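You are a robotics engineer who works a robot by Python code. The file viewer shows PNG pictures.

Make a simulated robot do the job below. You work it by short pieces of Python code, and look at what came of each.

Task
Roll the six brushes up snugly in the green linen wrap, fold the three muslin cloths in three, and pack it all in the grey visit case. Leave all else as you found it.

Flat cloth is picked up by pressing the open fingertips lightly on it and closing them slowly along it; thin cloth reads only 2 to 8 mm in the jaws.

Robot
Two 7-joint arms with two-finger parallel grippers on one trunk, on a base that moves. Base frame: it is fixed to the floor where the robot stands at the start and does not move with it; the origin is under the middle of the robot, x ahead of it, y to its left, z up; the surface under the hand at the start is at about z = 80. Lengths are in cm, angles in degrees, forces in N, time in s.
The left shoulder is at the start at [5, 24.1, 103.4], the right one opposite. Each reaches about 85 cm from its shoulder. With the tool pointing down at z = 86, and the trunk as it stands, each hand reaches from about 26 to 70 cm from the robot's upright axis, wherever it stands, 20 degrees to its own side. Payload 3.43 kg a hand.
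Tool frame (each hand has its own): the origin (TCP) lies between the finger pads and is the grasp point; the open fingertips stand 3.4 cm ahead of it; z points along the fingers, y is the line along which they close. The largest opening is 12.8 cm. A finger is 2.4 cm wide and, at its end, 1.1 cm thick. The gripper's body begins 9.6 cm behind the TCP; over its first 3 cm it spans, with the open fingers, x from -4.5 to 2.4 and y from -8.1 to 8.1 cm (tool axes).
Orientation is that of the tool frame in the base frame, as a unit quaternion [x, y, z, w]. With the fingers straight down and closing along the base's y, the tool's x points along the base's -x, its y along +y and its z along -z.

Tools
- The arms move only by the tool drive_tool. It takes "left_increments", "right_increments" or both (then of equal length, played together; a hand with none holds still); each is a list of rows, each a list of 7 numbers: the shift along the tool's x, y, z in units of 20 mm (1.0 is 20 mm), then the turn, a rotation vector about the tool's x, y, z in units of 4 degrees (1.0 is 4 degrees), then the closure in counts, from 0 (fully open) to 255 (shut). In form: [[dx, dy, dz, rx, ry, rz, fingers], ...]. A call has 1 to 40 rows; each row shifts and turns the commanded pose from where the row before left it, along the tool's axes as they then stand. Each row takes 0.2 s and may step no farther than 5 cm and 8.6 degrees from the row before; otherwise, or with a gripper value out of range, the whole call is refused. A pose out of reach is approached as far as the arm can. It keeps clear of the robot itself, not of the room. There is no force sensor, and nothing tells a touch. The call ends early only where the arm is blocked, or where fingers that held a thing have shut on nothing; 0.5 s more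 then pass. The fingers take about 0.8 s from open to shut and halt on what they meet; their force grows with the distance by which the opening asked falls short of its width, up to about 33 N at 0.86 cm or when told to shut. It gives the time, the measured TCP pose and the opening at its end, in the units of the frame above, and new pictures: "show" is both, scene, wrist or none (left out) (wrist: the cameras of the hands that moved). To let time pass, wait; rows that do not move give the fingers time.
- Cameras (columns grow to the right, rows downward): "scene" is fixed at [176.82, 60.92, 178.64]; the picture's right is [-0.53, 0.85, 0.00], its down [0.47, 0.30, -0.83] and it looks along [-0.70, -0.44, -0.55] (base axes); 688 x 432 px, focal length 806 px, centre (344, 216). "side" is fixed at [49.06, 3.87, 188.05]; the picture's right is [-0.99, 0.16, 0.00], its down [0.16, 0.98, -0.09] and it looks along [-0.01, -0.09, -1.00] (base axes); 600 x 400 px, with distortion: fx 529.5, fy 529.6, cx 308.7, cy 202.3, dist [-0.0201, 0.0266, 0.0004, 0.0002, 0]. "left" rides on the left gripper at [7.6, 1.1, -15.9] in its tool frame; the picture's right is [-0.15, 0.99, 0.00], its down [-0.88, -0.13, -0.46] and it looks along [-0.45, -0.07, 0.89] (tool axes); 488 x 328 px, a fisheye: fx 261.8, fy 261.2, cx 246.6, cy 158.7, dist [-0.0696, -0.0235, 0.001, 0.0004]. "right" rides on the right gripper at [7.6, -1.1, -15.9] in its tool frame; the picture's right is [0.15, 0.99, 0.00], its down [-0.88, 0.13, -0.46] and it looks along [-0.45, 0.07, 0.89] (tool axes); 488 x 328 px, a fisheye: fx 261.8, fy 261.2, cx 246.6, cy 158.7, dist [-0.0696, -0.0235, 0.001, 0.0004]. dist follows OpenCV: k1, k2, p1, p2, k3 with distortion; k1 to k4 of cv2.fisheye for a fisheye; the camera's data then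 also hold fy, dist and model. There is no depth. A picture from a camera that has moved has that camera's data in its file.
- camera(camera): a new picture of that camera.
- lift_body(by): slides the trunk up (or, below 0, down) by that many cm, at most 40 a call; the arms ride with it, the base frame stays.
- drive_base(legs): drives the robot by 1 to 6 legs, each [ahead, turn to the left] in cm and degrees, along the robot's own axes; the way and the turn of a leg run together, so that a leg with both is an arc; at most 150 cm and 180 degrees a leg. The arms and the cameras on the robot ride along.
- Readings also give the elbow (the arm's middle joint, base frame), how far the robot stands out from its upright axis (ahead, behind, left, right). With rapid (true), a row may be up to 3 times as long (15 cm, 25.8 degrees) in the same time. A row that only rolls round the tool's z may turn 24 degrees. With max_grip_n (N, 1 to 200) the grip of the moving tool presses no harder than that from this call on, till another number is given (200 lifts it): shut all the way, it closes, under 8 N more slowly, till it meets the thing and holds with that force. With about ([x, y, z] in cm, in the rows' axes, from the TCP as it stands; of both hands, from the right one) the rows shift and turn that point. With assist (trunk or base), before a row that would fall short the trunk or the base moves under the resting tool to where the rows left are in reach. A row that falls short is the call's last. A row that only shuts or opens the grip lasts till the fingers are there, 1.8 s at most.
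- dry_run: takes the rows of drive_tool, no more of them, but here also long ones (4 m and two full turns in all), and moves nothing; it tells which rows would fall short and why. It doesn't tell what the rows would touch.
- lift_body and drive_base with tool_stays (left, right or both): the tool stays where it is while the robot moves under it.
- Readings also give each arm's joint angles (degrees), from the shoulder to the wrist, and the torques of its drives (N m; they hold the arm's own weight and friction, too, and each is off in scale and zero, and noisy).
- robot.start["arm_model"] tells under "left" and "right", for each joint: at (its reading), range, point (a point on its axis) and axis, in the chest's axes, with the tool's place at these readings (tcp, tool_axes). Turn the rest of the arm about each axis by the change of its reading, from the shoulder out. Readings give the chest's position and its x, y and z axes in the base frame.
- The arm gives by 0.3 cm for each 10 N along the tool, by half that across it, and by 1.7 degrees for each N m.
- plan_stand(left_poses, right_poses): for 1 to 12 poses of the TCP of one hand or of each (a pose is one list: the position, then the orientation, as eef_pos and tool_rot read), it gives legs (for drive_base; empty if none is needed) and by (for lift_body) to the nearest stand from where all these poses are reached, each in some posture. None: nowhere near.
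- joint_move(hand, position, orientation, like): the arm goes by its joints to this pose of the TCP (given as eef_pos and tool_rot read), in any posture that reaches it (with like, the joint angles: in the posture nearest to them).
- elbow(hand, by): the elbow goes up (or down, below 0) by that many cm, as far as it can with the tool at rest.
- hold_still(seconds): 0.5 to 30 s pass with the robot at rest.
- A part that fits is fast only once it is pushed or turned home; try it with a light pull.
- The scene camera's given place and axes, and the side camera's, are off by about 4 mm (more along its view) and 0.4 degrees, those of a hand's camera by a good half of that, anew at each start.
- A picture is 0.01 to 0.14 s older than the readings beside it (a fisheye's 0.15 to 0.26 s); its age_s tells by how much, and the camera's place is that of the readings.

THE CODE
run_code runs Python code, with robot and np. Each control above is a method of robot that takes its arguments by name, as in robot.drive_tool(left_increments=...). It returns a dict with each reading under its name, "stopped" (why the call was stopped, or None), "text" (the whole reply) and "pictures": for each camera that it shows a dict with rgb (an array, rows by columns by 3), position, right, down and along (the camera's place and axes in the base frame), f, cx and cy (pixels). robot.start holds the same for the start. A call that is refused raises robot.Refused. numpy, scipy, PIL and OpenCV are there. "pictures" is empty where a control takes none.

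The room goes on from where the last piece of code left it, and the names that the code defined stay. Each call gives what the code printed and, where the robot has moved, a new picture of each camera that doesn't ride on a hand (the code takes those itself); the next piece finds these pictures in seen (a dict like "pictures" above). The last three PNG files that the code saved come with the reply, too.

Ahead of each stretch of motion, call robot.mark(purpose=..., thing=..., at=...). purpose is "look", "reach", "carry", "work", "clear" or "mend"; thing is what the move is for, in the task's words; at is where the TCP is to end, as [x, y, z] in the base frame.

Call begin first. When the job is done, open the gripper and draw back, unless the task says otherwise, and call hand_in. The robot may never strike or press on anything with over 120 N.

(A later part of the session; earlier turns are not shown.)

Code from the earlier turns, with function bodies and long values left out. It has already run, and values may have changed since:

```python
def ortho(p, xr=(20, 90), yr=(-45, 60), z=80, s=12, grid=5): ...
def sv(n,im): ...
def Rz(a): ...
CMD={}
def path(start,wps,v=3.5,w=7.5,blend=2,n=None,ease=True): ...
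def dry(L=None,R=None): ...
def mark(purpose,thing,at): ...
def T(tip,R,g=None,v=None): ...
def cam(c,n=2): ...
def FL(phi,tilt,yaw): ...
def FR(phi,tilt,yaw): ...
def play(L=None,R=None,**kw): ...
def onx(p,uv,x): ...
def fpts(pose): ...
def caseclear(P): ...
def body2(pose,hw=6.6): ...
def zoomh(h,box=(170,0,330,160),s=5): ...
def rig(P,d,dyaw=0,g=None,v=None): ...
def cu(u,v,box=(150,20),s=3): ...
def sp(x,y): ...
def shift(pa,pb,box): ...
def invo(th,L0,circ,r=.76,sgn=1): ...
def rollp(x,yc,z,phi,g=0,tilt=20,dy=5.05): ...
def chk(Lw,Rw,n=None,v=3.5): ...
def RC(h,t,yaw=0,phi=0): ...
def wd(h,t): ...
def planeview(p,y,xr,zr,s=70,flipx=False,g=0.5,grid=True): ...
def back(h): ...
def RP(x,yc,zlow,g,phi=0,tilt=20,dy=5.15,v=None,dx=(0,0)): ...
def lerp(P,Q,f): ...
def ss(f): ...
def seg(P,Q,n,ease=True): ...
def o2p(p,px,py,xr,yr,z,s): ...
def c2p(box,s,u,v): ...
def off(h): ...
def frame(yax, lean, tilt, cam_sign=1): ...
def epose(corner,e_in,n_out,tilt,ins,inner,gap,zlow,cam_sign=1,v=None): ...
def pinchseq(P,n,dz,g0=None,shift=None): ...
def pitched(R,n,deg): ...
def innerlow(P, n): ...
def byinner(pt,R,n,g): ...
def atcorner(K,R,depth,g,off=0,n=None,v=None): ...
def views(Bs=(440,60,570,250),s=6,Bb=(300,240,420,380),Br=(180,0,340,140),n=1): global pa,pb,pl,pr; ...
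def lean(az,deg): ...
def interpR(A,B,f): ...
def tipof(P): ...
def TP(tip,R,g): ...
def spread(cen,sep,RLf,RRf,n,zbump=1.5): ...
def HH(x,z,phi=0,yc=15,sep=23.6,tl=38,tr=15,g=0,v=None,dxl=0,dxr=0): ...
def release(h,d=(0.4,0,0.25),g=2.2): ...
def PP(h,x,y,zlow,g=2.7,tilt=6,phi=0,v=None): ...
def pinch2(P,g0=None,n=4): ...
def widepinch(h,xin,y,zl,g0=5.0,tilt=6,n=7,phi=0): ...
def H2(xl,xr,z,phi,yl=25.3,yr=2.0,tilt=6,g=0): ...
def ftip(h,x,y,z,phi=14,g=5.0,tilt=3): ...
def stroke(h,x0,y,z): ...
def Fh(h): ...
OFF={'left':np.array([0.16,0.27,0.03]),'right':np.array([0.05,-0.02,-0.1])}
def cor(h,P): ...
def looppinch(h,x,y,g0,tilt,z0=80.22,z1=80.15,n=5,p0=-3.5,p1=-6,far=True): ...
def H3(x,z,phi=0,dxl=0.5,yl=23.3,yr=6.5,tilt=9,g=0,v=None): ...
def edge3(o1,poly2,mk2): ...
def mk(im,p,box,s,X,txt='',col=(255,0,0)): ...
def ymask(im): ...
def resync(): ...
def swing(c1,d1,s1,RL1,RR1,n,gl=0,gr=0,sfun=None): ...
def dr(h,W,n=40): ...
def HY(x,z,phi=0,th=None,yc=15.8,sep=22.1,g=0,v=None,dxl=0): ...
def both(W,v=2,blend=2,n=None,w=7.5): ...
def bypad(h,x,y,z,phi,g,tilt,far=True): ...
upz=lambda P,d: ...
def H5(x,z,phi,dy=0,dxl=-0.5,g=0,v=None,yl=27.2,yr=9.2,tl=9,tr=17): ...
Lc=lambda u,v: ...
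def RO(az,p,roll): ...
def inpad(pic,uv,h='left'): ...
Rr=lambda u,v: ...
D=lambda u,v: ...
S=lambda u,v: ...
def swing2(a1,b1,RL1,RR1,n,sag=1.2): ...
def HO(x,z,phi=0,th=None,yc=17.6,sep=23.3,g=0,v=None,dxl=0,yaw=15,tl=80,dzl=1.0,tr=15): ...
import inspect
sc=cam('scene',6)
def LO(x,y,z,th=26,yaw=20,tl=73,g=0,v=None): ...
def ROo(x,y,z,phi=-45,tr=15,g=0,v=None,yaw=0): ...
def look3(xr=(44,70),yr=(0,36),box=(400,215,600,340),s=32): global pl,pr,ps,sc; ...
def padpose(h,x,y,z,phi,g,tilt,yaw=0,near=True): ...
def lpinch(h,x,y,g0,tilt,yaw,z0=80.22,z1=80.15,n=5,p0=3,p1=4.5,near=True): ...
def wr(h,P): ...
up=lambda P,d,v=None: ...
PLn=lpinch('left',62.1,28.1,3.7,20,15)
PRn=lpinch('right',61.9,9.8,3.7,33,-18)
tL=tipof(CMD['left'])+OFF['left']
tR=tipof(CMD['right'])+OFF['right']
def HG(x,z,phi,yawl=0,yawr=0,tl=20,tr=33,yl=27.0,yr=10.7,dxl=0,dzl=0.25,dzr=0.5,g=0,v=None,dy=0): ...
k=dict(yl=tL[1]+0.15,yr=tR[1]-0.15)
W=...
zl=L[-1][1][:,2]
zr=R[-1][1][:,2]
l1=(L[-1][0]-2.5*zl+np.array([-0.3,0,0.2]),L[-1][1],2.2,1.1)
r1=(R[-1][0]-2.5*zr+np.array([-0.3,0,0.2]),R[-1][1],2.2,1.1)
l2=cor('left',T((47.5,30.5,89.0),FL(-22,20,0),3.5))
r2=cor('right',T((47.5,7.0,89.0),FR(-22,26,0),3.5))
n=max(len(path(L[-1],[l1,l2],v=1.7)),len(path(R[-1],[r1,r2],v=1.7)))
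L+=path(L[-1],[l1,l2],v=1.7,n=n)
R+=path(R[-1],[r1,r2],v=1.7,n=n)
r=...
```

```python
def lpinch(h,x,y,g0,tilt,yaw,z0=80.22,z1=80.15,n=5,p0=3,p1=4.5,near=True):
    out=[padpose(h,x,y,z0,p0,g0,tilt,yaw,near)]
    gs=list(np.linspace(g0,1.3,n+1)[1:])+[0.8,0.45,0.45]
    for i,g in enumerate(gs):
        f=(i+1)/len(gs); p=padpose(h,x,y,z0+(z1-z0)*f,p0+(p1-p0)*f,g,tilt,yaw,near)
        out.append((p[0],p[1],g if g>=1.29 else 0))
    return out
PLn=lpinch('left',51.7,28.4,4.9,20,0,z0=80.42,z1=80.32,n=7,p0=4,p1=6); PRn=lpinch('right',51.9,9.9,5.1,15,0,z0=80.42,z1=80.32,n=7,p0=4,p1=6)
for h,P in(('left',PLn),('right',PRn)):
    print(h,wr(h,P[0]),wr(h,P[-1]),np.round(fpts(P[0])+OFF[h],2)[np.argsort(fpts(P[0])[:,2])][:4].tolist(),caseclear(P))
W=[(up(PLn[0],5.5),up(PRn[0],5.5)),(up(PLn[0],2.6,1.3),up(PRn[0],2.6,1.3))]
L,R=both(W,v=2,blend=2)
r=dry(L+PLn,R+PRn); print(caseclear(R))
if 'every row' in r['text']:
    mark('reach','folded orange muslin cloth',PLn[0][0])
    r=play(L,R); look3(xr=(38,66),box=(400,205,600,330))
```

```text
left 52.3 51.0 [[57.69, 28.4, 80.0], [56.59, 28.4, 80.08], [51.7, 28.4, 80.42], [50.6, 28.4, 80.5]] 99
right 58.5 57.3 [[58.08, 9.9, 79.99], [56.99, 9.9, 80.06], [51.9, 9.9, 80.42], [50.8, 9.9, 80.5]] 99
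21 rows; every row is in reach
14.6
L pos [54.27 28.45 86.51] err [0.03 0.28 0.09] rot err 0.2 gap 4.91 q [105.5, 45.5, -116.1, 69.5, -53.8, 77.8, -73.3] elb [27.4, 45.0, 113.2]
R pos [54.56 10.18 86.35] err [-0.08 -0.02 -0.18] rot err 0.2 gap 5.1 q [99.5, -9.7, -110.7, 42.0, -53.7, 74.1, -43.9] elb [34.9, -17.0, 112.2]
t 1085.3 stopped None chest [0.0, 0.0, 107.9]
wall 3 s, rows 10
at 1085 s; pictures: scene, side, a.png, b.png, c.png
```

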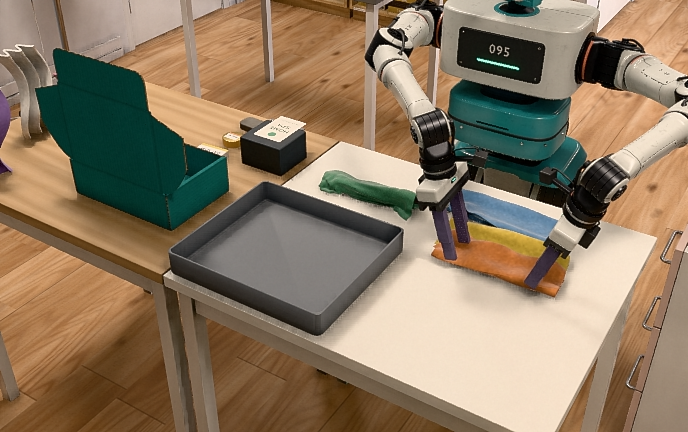

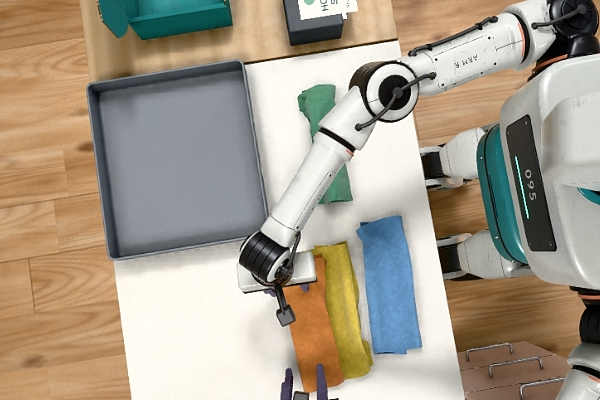

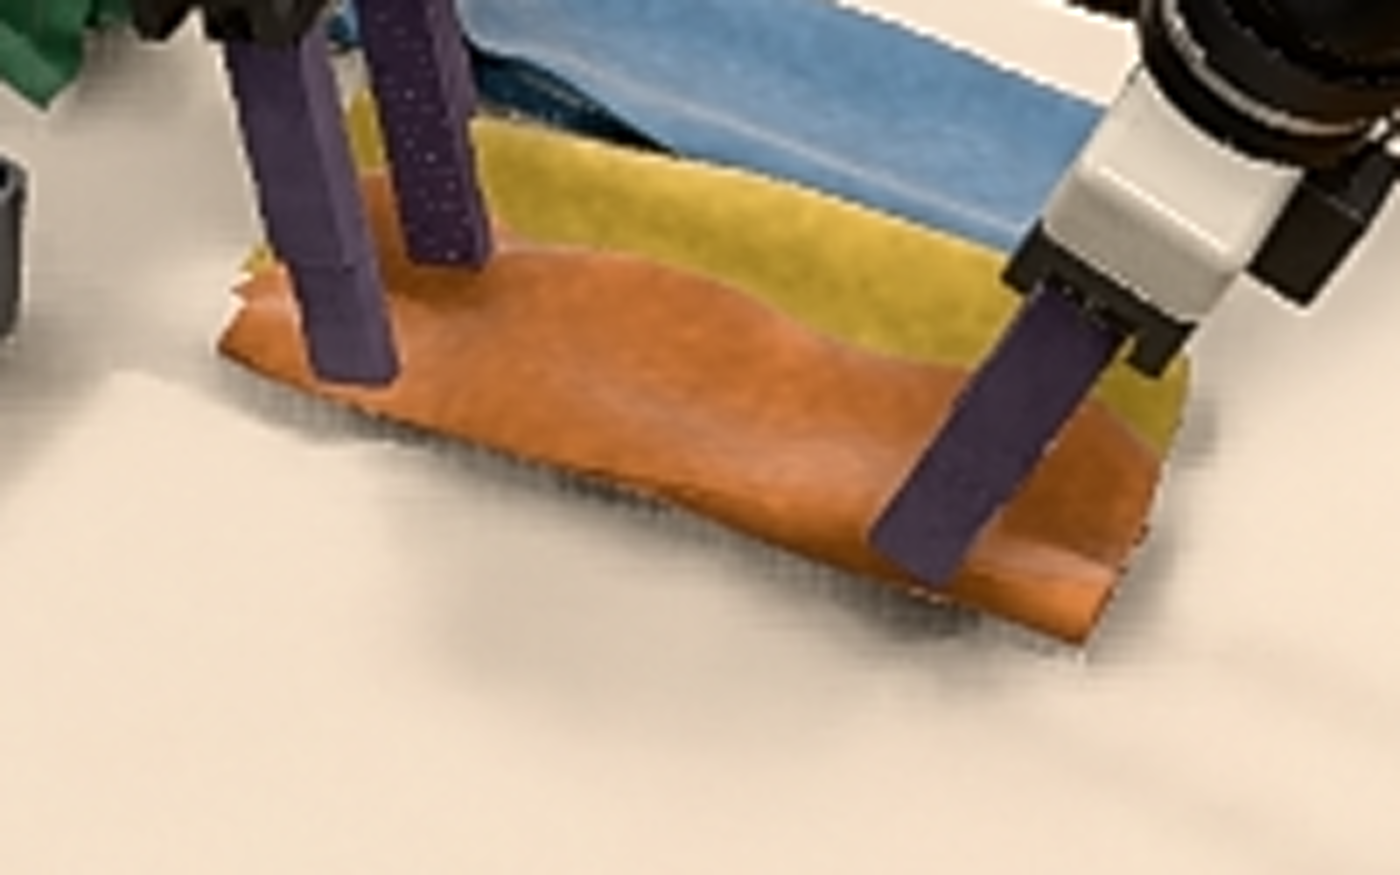

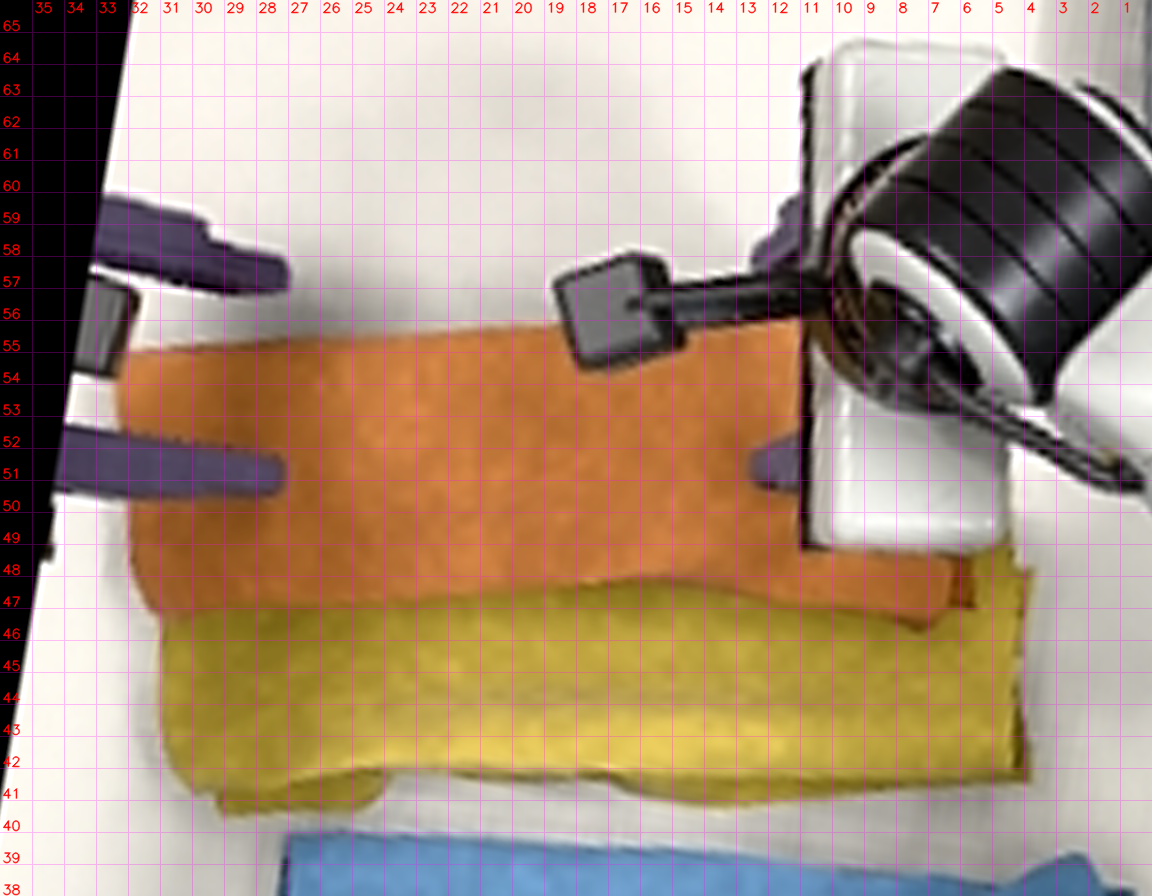

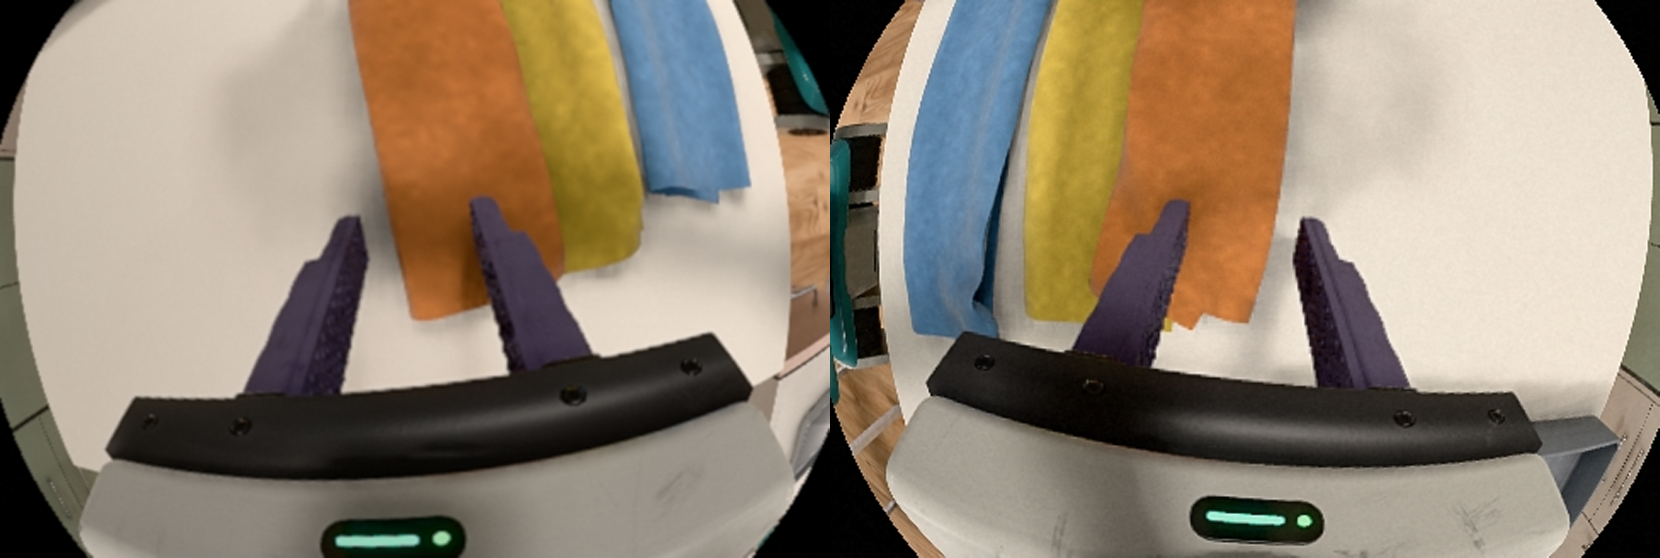

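```python
L=[up(PLn[0],1.5),up(PLn[0],0.7),up(PLn[0],0.2),PLn[0]]+PLn[1:]
R=[up(PRn[0],1.5),up(PRn[0],0.7),up(PRn[0],0.2),PRn[0]]+PRn[1:]
L+= [L[-1]]; R+=[R[-1]]
mark('reach','folded orange muslin cloth',PLn[-1][0])
r=play(L,R); look3(xr=(38,66),box=(400,205,600,330))
```

```text
L pos [52.14 28.48 84.02] err [-0.    0.31  0.17] rot err 0.1 gap 0.84 q [104.6, 47.8, -118.1, 74.1, -53.9, 75.1, -72.0] elb [26.7, 45.9, 112.6]
R pos [52.44 10.22 84.18] err [-0.01  0.02  0.21] rot err 0.3 gap 0.32 q [98.4, -7.4, -111.2, 48.9, -54.4, 71.1, -40.1] elb [35.3, -18.3, 111.7]
t 1088.9 stopped None chest [-0.03, -0.01, 107.94]
wall 22 s, rows 15
at 1089 s; pictures: scene, side, a.png, b.png, c.png
```

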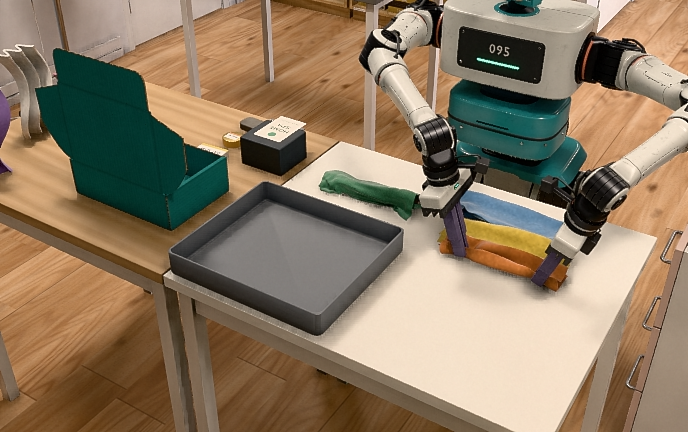

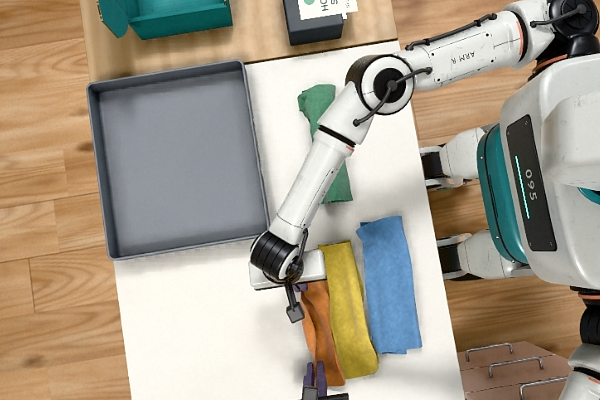

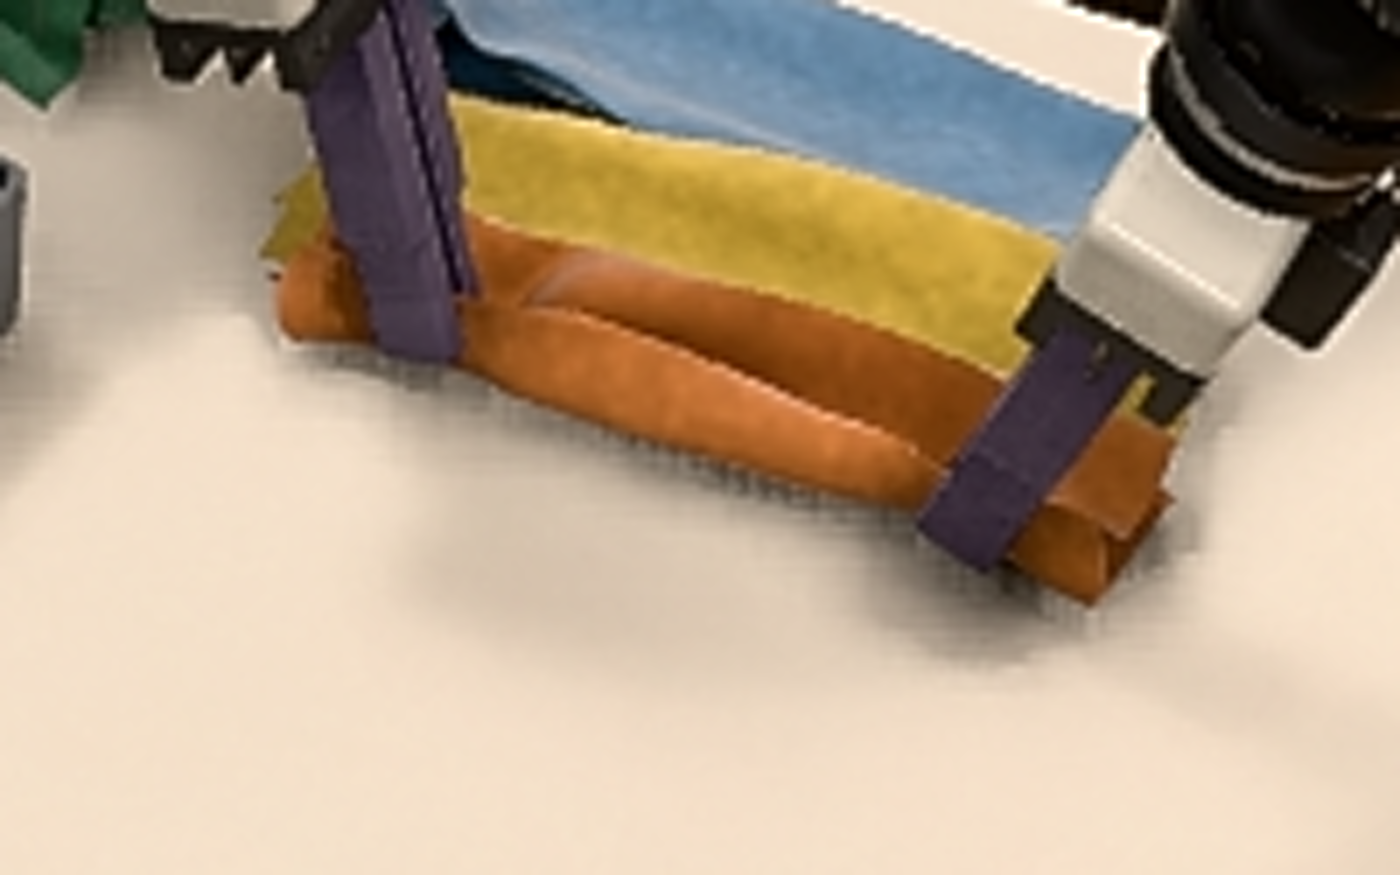

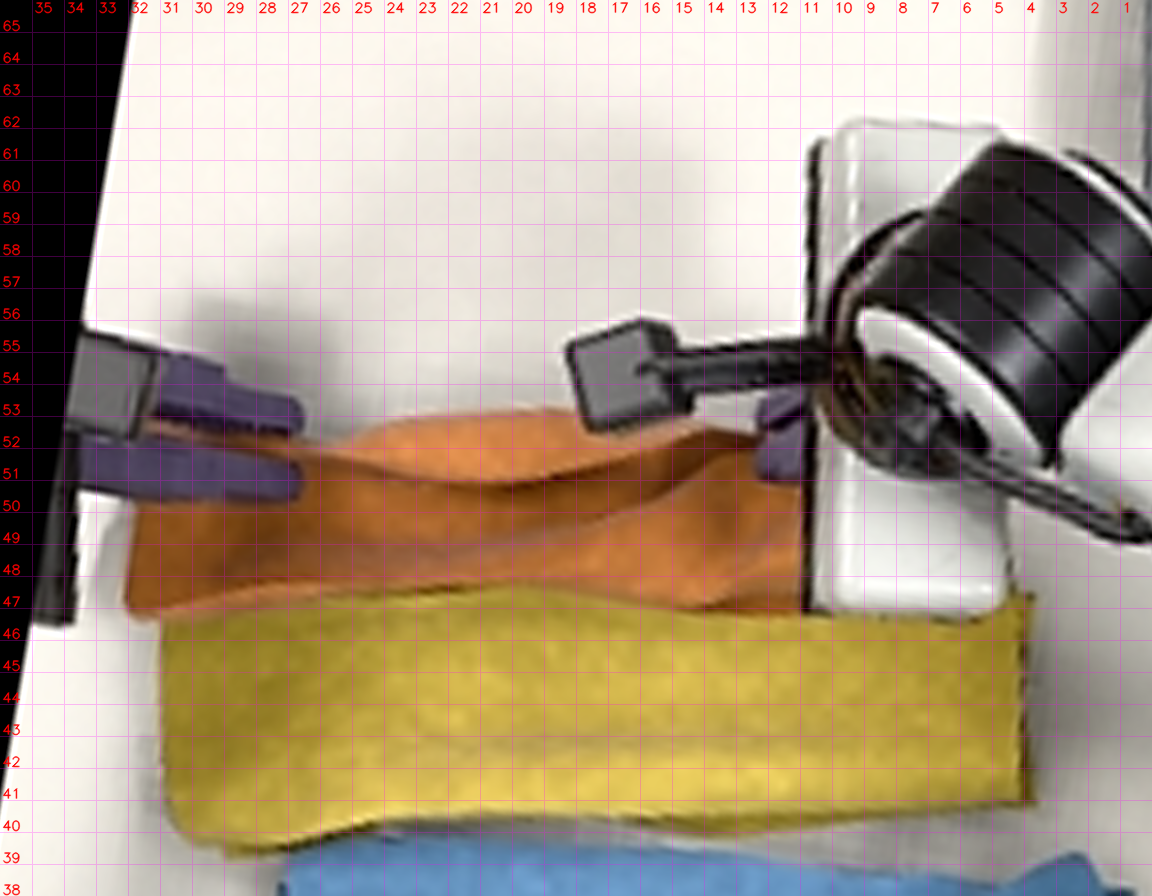

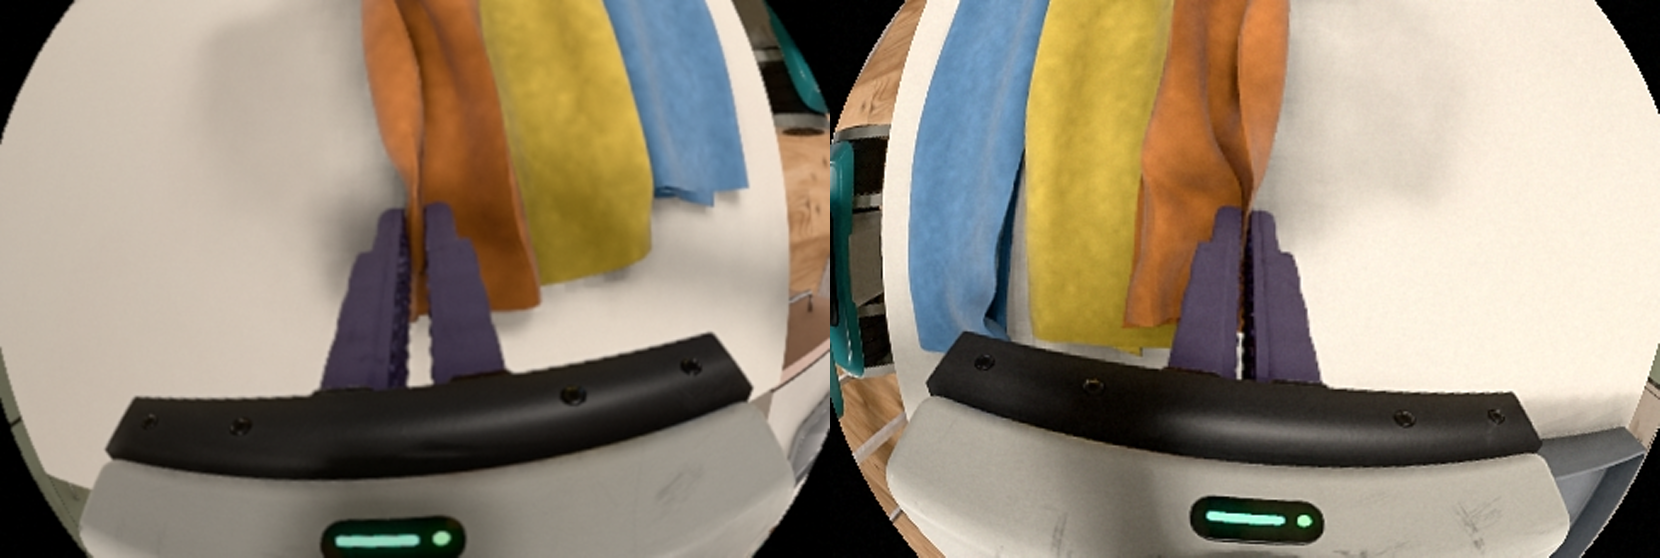

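```python
tL=tipof(CMD['left'])+OFF['left']; tR=tipof(CMD['right'])+OFF['right']; print(tL,tR)
def HS(x,yc,z,phi,sep=16.3,tl=20,tr=15,yawl=0,yawr=0,dxl=0,dzl=0,g=0,v=None):
    a=cor('left',T((x+dxl,yc+sep/2,z+dzl),Rz(yawl)@FL(phi,tl,0),g)); b=cor('right',T((x,yc-sep/2,z),Rz(yawr)@FR(phi,tr,0),g))
    return (a+(v,),b+(v,)) if v else (a,b)
yc=(tL[1]+tR[1])/2; sep=tL[1]-tR[1]; print(yc,sep)
W=[HS(52.0,yc,83.5,2,sep=sep,dxl=-0.2,v=0.9),HS(52.3,yc,87.5,-4,sep=sep+0.2,dxl=-0.1,v=1.3),HS(53.3,yc-0.5,90.5,-10,sep=sep+0.2)]
L,R=both(W,v=1.5,blend=2)
r=dry(L,R)
if 'every row' in r['text']:
    mark('carry','folded orange muslin cloth',L[-1][0])
    r=play(L,R); look3(xr=(36,64),box=(400,175,600,320))
```

```text
[51.97 27.27 80.7 ] [52.16 11.06 80.61]
19.165739923301892 16.213257863510027
11 rows; every row is in reach
L pos [52.69 28.07 93.7 ] err [0.1  0.3  0.08] rot err 0.4 gap 0.38 q [117.9, 56.7, -115.8, 89.4, -61.5, 70.6, -65.5] elb [21.8, 49.0, 115.91]
R pos [52.62  9.56 93.73] err [-0.06 -0.04 -0.1 ] rot err 0.3 gap 0.32 q [115.3, -0.2, -112.5, 70.3, -60.0, 61.4, -28.1] elb [33.3, -22.1, 120.6]
t 1091.9 stopped None chest [0.01, -0.0, 108.04]
wall 18 s, rows 11
at 1092 s; pictures: scene, side, a.png, b.png, c.png
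```

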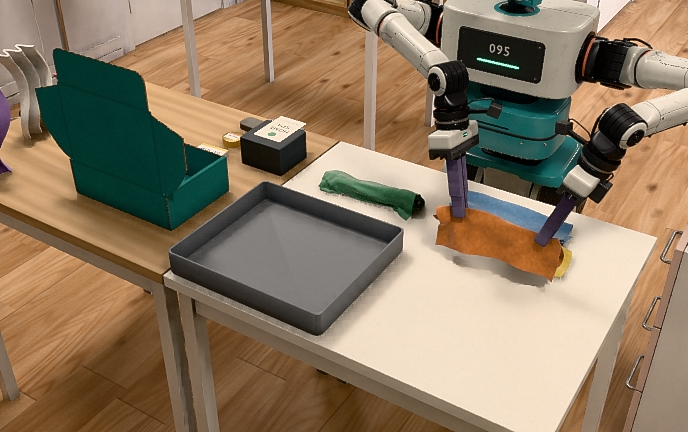

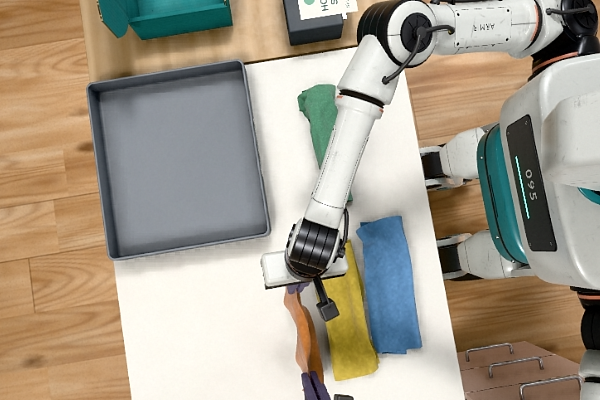

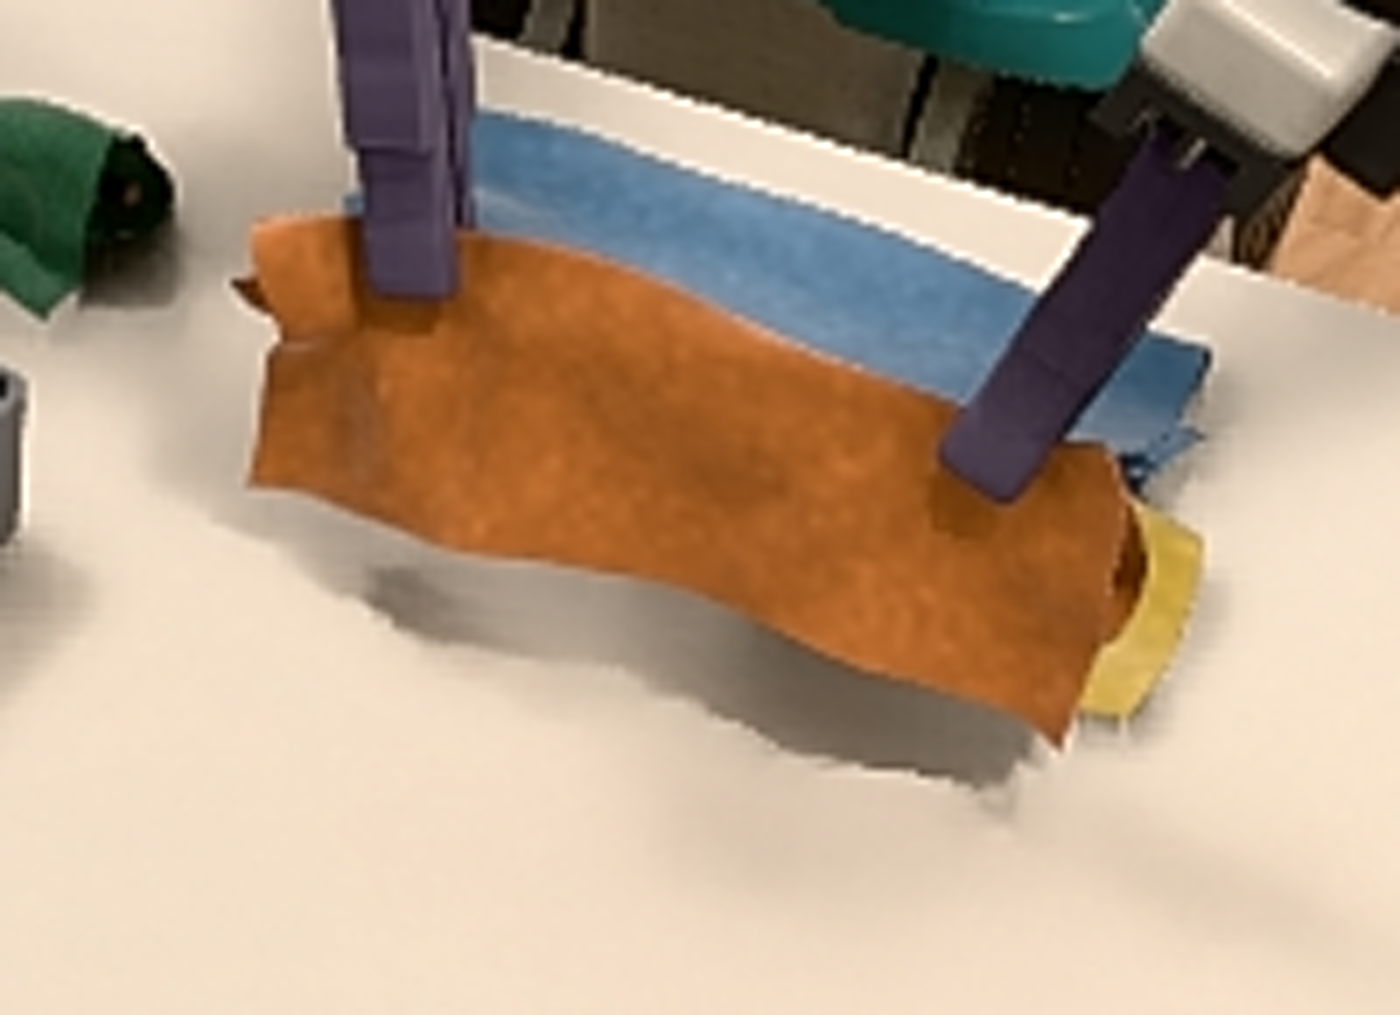

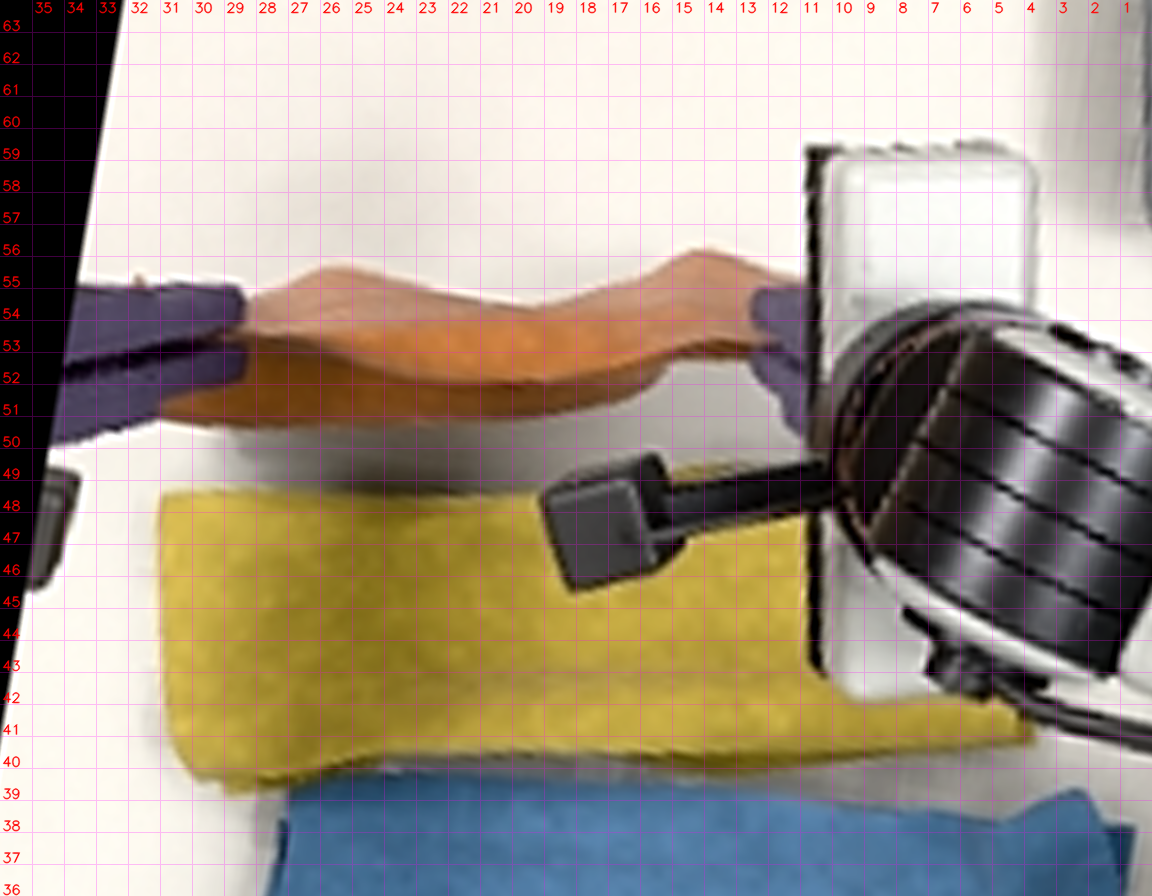

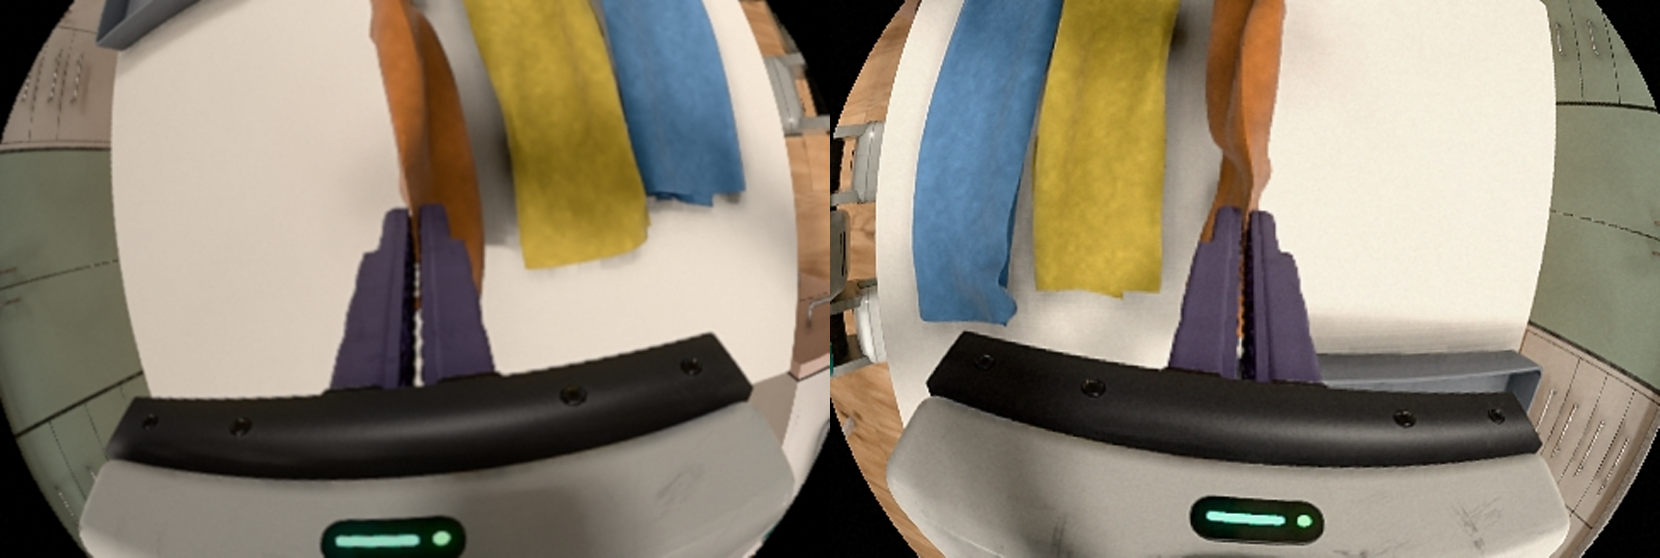

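```python
box=(400,175,600,320)
for nm,(u,v),x in [('Rcorner',(252,485),54.5),('Lcorner',(1060,748),55),('edge14',(450,548),55.8),('edge20',(650,580),54.2),('edge25',(860,670),55.3),('loopL',(1108,642),51.3),('topR',(255,222),53),('topL',(1105,445),52.5),('topmid',(700,300),52.3),('IFcorner',(233,287),52.5)]:
    q=c2p(box,7,u,v); print(nm,np.round(onx(sc,q[0],q[1],x),2))
print(tipof(CMD['left']),tipof(CMD['right']))
for x,z,phi,tl,yl in [(77,86,-42,24,0),(79,86,-45,24,10),(80,86,-45,24,15),(77,83,-45,24,10),(75,83,-48,24,0),(81,87,-50,24,15)]:
    a,b=HS(x,-18.7,z,phi,sep=16.4,tl=tl,yawl=yl,tr=13)
    print(x,z,phi,tl,yl,wr('left',a),wr('right',b),np.round(body2(a,8.1)[:,2].min(),1),np.round(body2(b,8.1)[:,2].min(),1), np.round(body2(a,8.1)[np.argmin(body2(a,8.1)[:,2])],1))
```

```text
Traceback (most recent call last):
  File "code440", line 3, in <module>
    q=c2p(box,7,u,v); print(nm,np.round(onx(sc,q[0],q[1],x),2))
                                        ~~~^^^^^^^^^^^^^^^^
TypeError: onx() takes 3 positional arguments but 4 were given
at 1092 s; pictures: none, as the robot has not moved
```

```python
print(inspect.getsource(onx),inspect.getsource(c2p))
for nm,(u,v),x in [('Rcorner',(252,485),54.5),('Lcorner',(1060,748),55),('edge14',(450,548),55.8),('edge20',(650,580),54.2),('edge25',(860,670),55.3),('loopL',(1108,642),51.3),('topR',(255,222),53),('topL',(1105,445),52.5),('topmid',(700,300),52.3),('IFcorner',(233,287),52.5)]:
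    q=c2p(box,7,u,v); print(nm,np.round(onx(sc,q,x),2))
print(tipof(CMD['left']),tipof(CMD['right']))
for x,z,phi,tl,yl in [(77,86,-42,24,0),(79,86,-45,24,10),(80,86,-45,24,15),(77,83,-45,24,10),(75,83,-48,24,0),(81,87,-50,24,15)]:
    a,b=HS(x,-18.7,z,phi,sep=16.4,tl=tl,yawl=yl,tr=13)
    print(x,z,phi,tl,yl,wr('left',a),wr('right',b),np.round(body2(a,8.1)[:,2].min(),1),np.round(body2(b,8.1)[:,2].min(),1), np.round(body2(a,8.1)[np.argmin(body2(a,8.1)[:,2])],1))
```

```text
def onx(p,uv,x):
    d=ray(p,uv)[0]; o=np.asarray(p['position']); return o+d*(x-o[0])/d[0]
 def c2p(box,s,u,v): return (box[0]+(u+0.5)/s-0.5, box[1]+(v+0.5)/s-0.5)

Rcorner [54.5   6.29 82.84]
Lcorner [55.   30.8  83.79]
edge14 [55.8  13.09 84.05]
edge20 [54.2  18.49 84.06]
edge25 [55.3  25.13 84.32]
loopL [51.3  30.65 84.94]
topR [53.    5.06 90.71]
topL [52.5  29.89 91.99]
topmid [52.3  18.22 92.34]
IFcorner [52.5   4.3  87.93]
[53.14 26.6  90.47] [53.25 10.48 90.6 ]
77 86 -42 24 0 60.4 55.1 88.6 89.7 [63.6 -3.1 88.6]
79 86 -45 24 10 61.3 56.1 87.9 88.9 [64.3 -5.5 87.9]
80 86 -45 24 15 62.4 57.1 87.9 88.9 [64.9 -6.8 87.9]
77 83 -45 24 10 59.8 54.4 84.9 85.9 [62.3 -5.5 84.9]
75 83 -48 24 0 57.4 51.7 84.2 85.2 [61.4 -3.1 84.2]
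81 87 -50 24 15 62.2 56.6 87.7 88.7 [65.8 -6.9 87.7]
at 1092 s; pictures: none, as the robot has not moved
```

```python
ps=cam('side',6); sc=cam('scene',6)
sv('a.png',ortho(ps,xr=(52,92),yr=(-41,4),z=85.2,s=26,grid=1))
sv('b.png',ortho(sc,xr=(52,92),yr=(-41,4),z=85.2,s=26,grid=1))
sv('c.png',ortho(sc,xr=(52,92),yr=(-41,4),z=80.4,s=26,grid=1))
```

```text
at 1092 s; pictures: a.png, b.png, c.png
```

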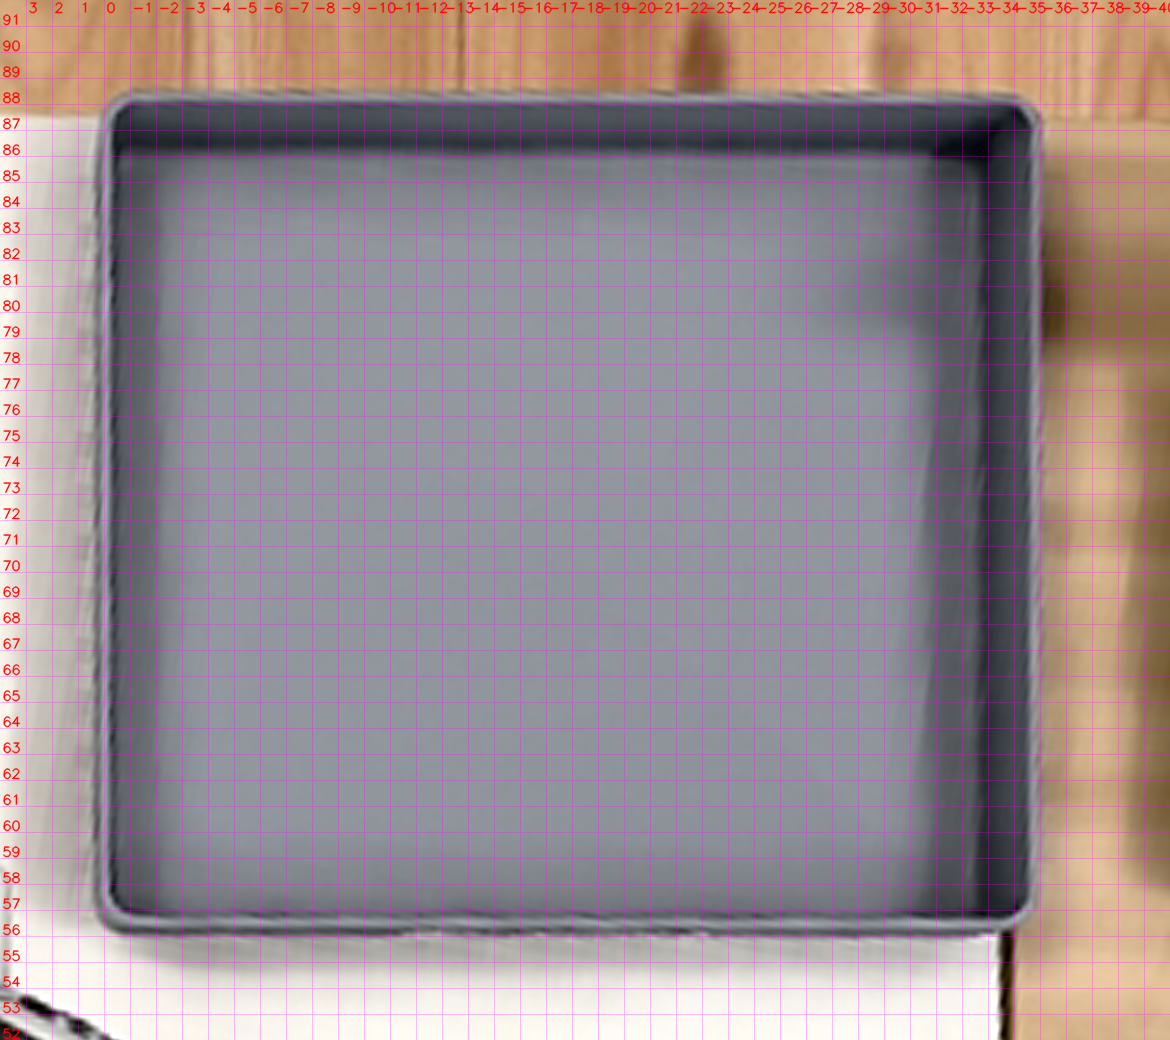

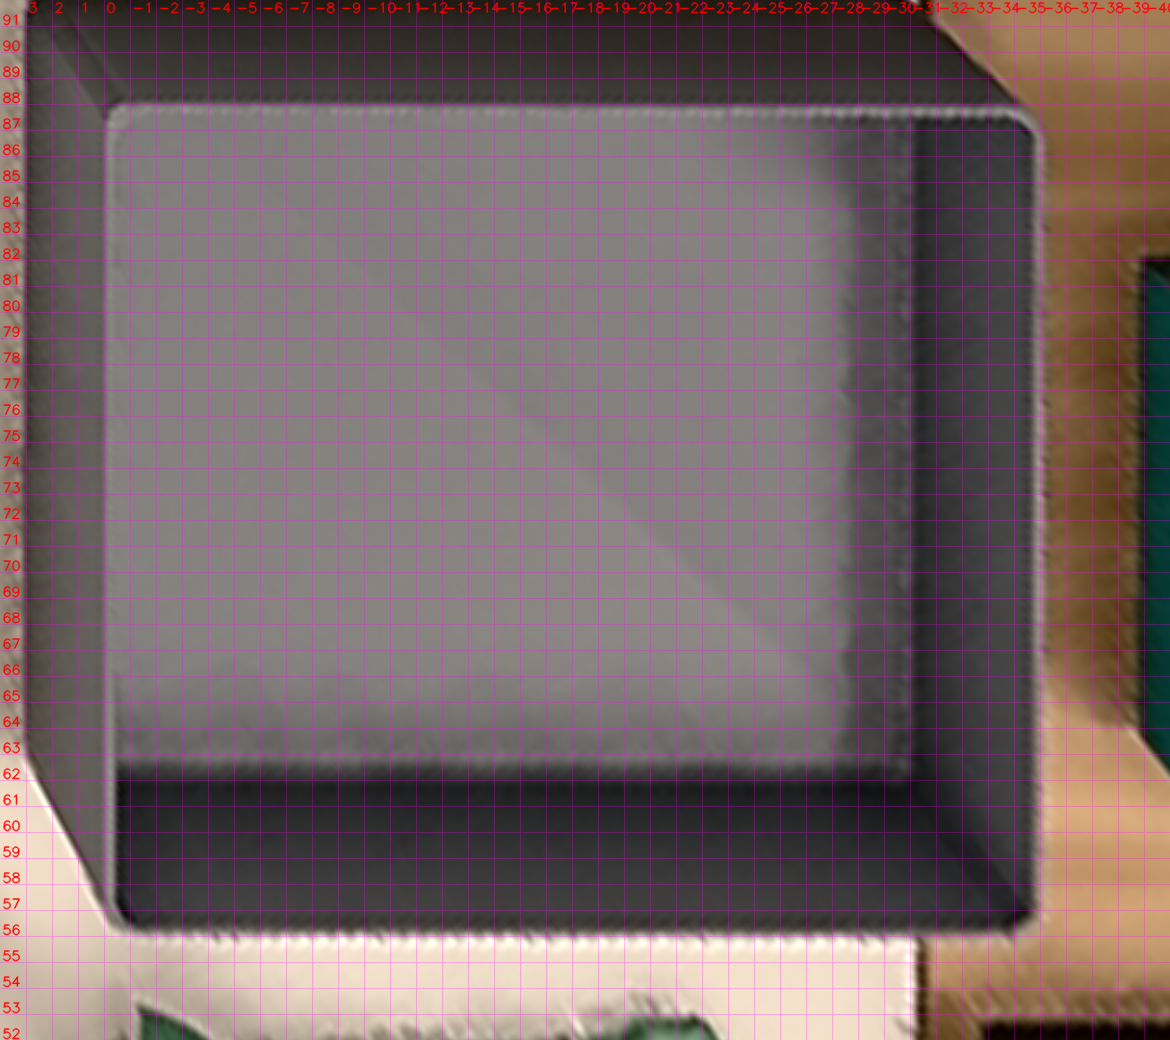

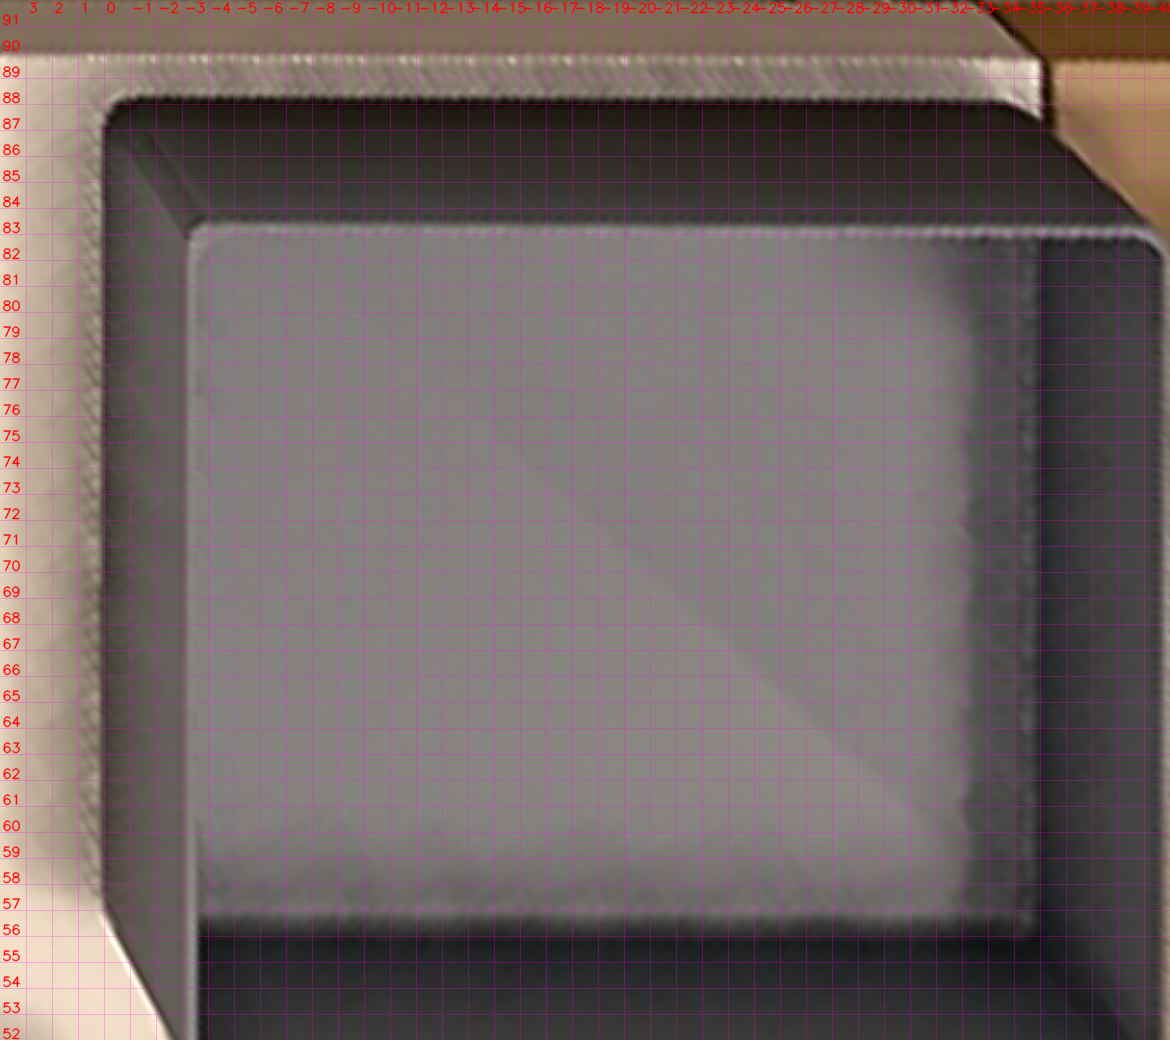

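```python
WALLS=[((56.2,-36.1,80),(56.9,0.2,85.2)),((87.7,-36.1,80),(88.3,0.2,85.2)),((56.2,-0.45,80),(88.3,0.2,85.2)),((56.2,-36.1,80),(88.3,-35.5,85.2))]
OBST=[((57,-70,80),(77,-44.5,88.9)),((74,-70,80),(80,-44.5,116)),((34.4,-51.2,80),(45.5,-38.8,88.3))]
def handpts(h,P):
    p,R,g=P[:3]; g=max(g,0.3); pts=[]
    hw=max(6.7,g/2+1.7)
    for z in np.arange(-14.2,-9.5,0.92):
        for x in(-2.6,0,2.4):
            for y in np.linspace(-hw,hw,11): pts.append((x,y,z))
        for y in(-3,0,3): pts.append((-4.5,y,z))
    for z in np.arange(-9.6,3.41,1.0):
        t=1.1+(3.4-z)*0.075
        for x in(-1.25,1.25):
            for s in(-1,1): pts+= [(x,s*g/2,z),(x,s*(g/2+t),z)]
    for z in np.arange(-27,-14,2.):
        for a in np.arange(0,6.28,0.52): pts.append((4.8*np.cos(a),4.8*np.sin(a),z))
    for d in np.array(np.meshgrid([-2,2],[-2,2],[-2,2])).reshape(3,-1).T: pts.append(np.array([7.6,0,-16.5])+d)
    return p+OFF[h]+np.array(pts,float)@R.T
def boxd(Q,b):
    lo,hi=np.array(b[0]),np.array(b[1]); return np.linalg.norm(np.maximum(np.maximum(lo-Q,Q-hi),0),axis=1).min()
def wclear(h,Ps):
    out=[min(boxd(handpts(h,P),b) for b in WALLS+OBST) for P in Ps]
    i=int(np.argmin(out)); return round(out[i],2),i,round(min(handpts(h,P)[:,2].min() for P in Ps),2)
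k=dict(sep=16.4,tl=22,tr=14)
YC=-17.3
carry=[HS(55.0,14.0,94.0,-14,sep=16.4),HS(62,-3,95.0,-27,**k),HS(72.5,YC+0.7,94.0,-41,**k),HS(77.6,YC,90.2,-46,yawl=3,**k)]
lay=[HS(78.0,YC,87.8,-46,yawl=3,**k),HS(77.5,YC,86.4,-46,yawl=3,**k),HS(75.6,YC,85.1,-44,yawl=2,**k),HS(74.1,YC,83.6,-42,**k),HS(73.4,YC,82.5,-40,**k)]
L,R=both(carry+lay,v=2.6)
print(wclear('left',L),wclear('right',R),[wr('left',a) for a,b in carry+lay])
r=dry(L,R)
```

```text
(np.float64(2.02), 23, np.float64(81.34)) (np.float64(4.2), 23, np.float64(81.46)) [45.5, 47.3, 55.9, 59.2, 59.6, 59.2, 58.1, 57.5, 57.5]
24 rows; every row is in reach
at 1092 s; pictures: scene, side
```

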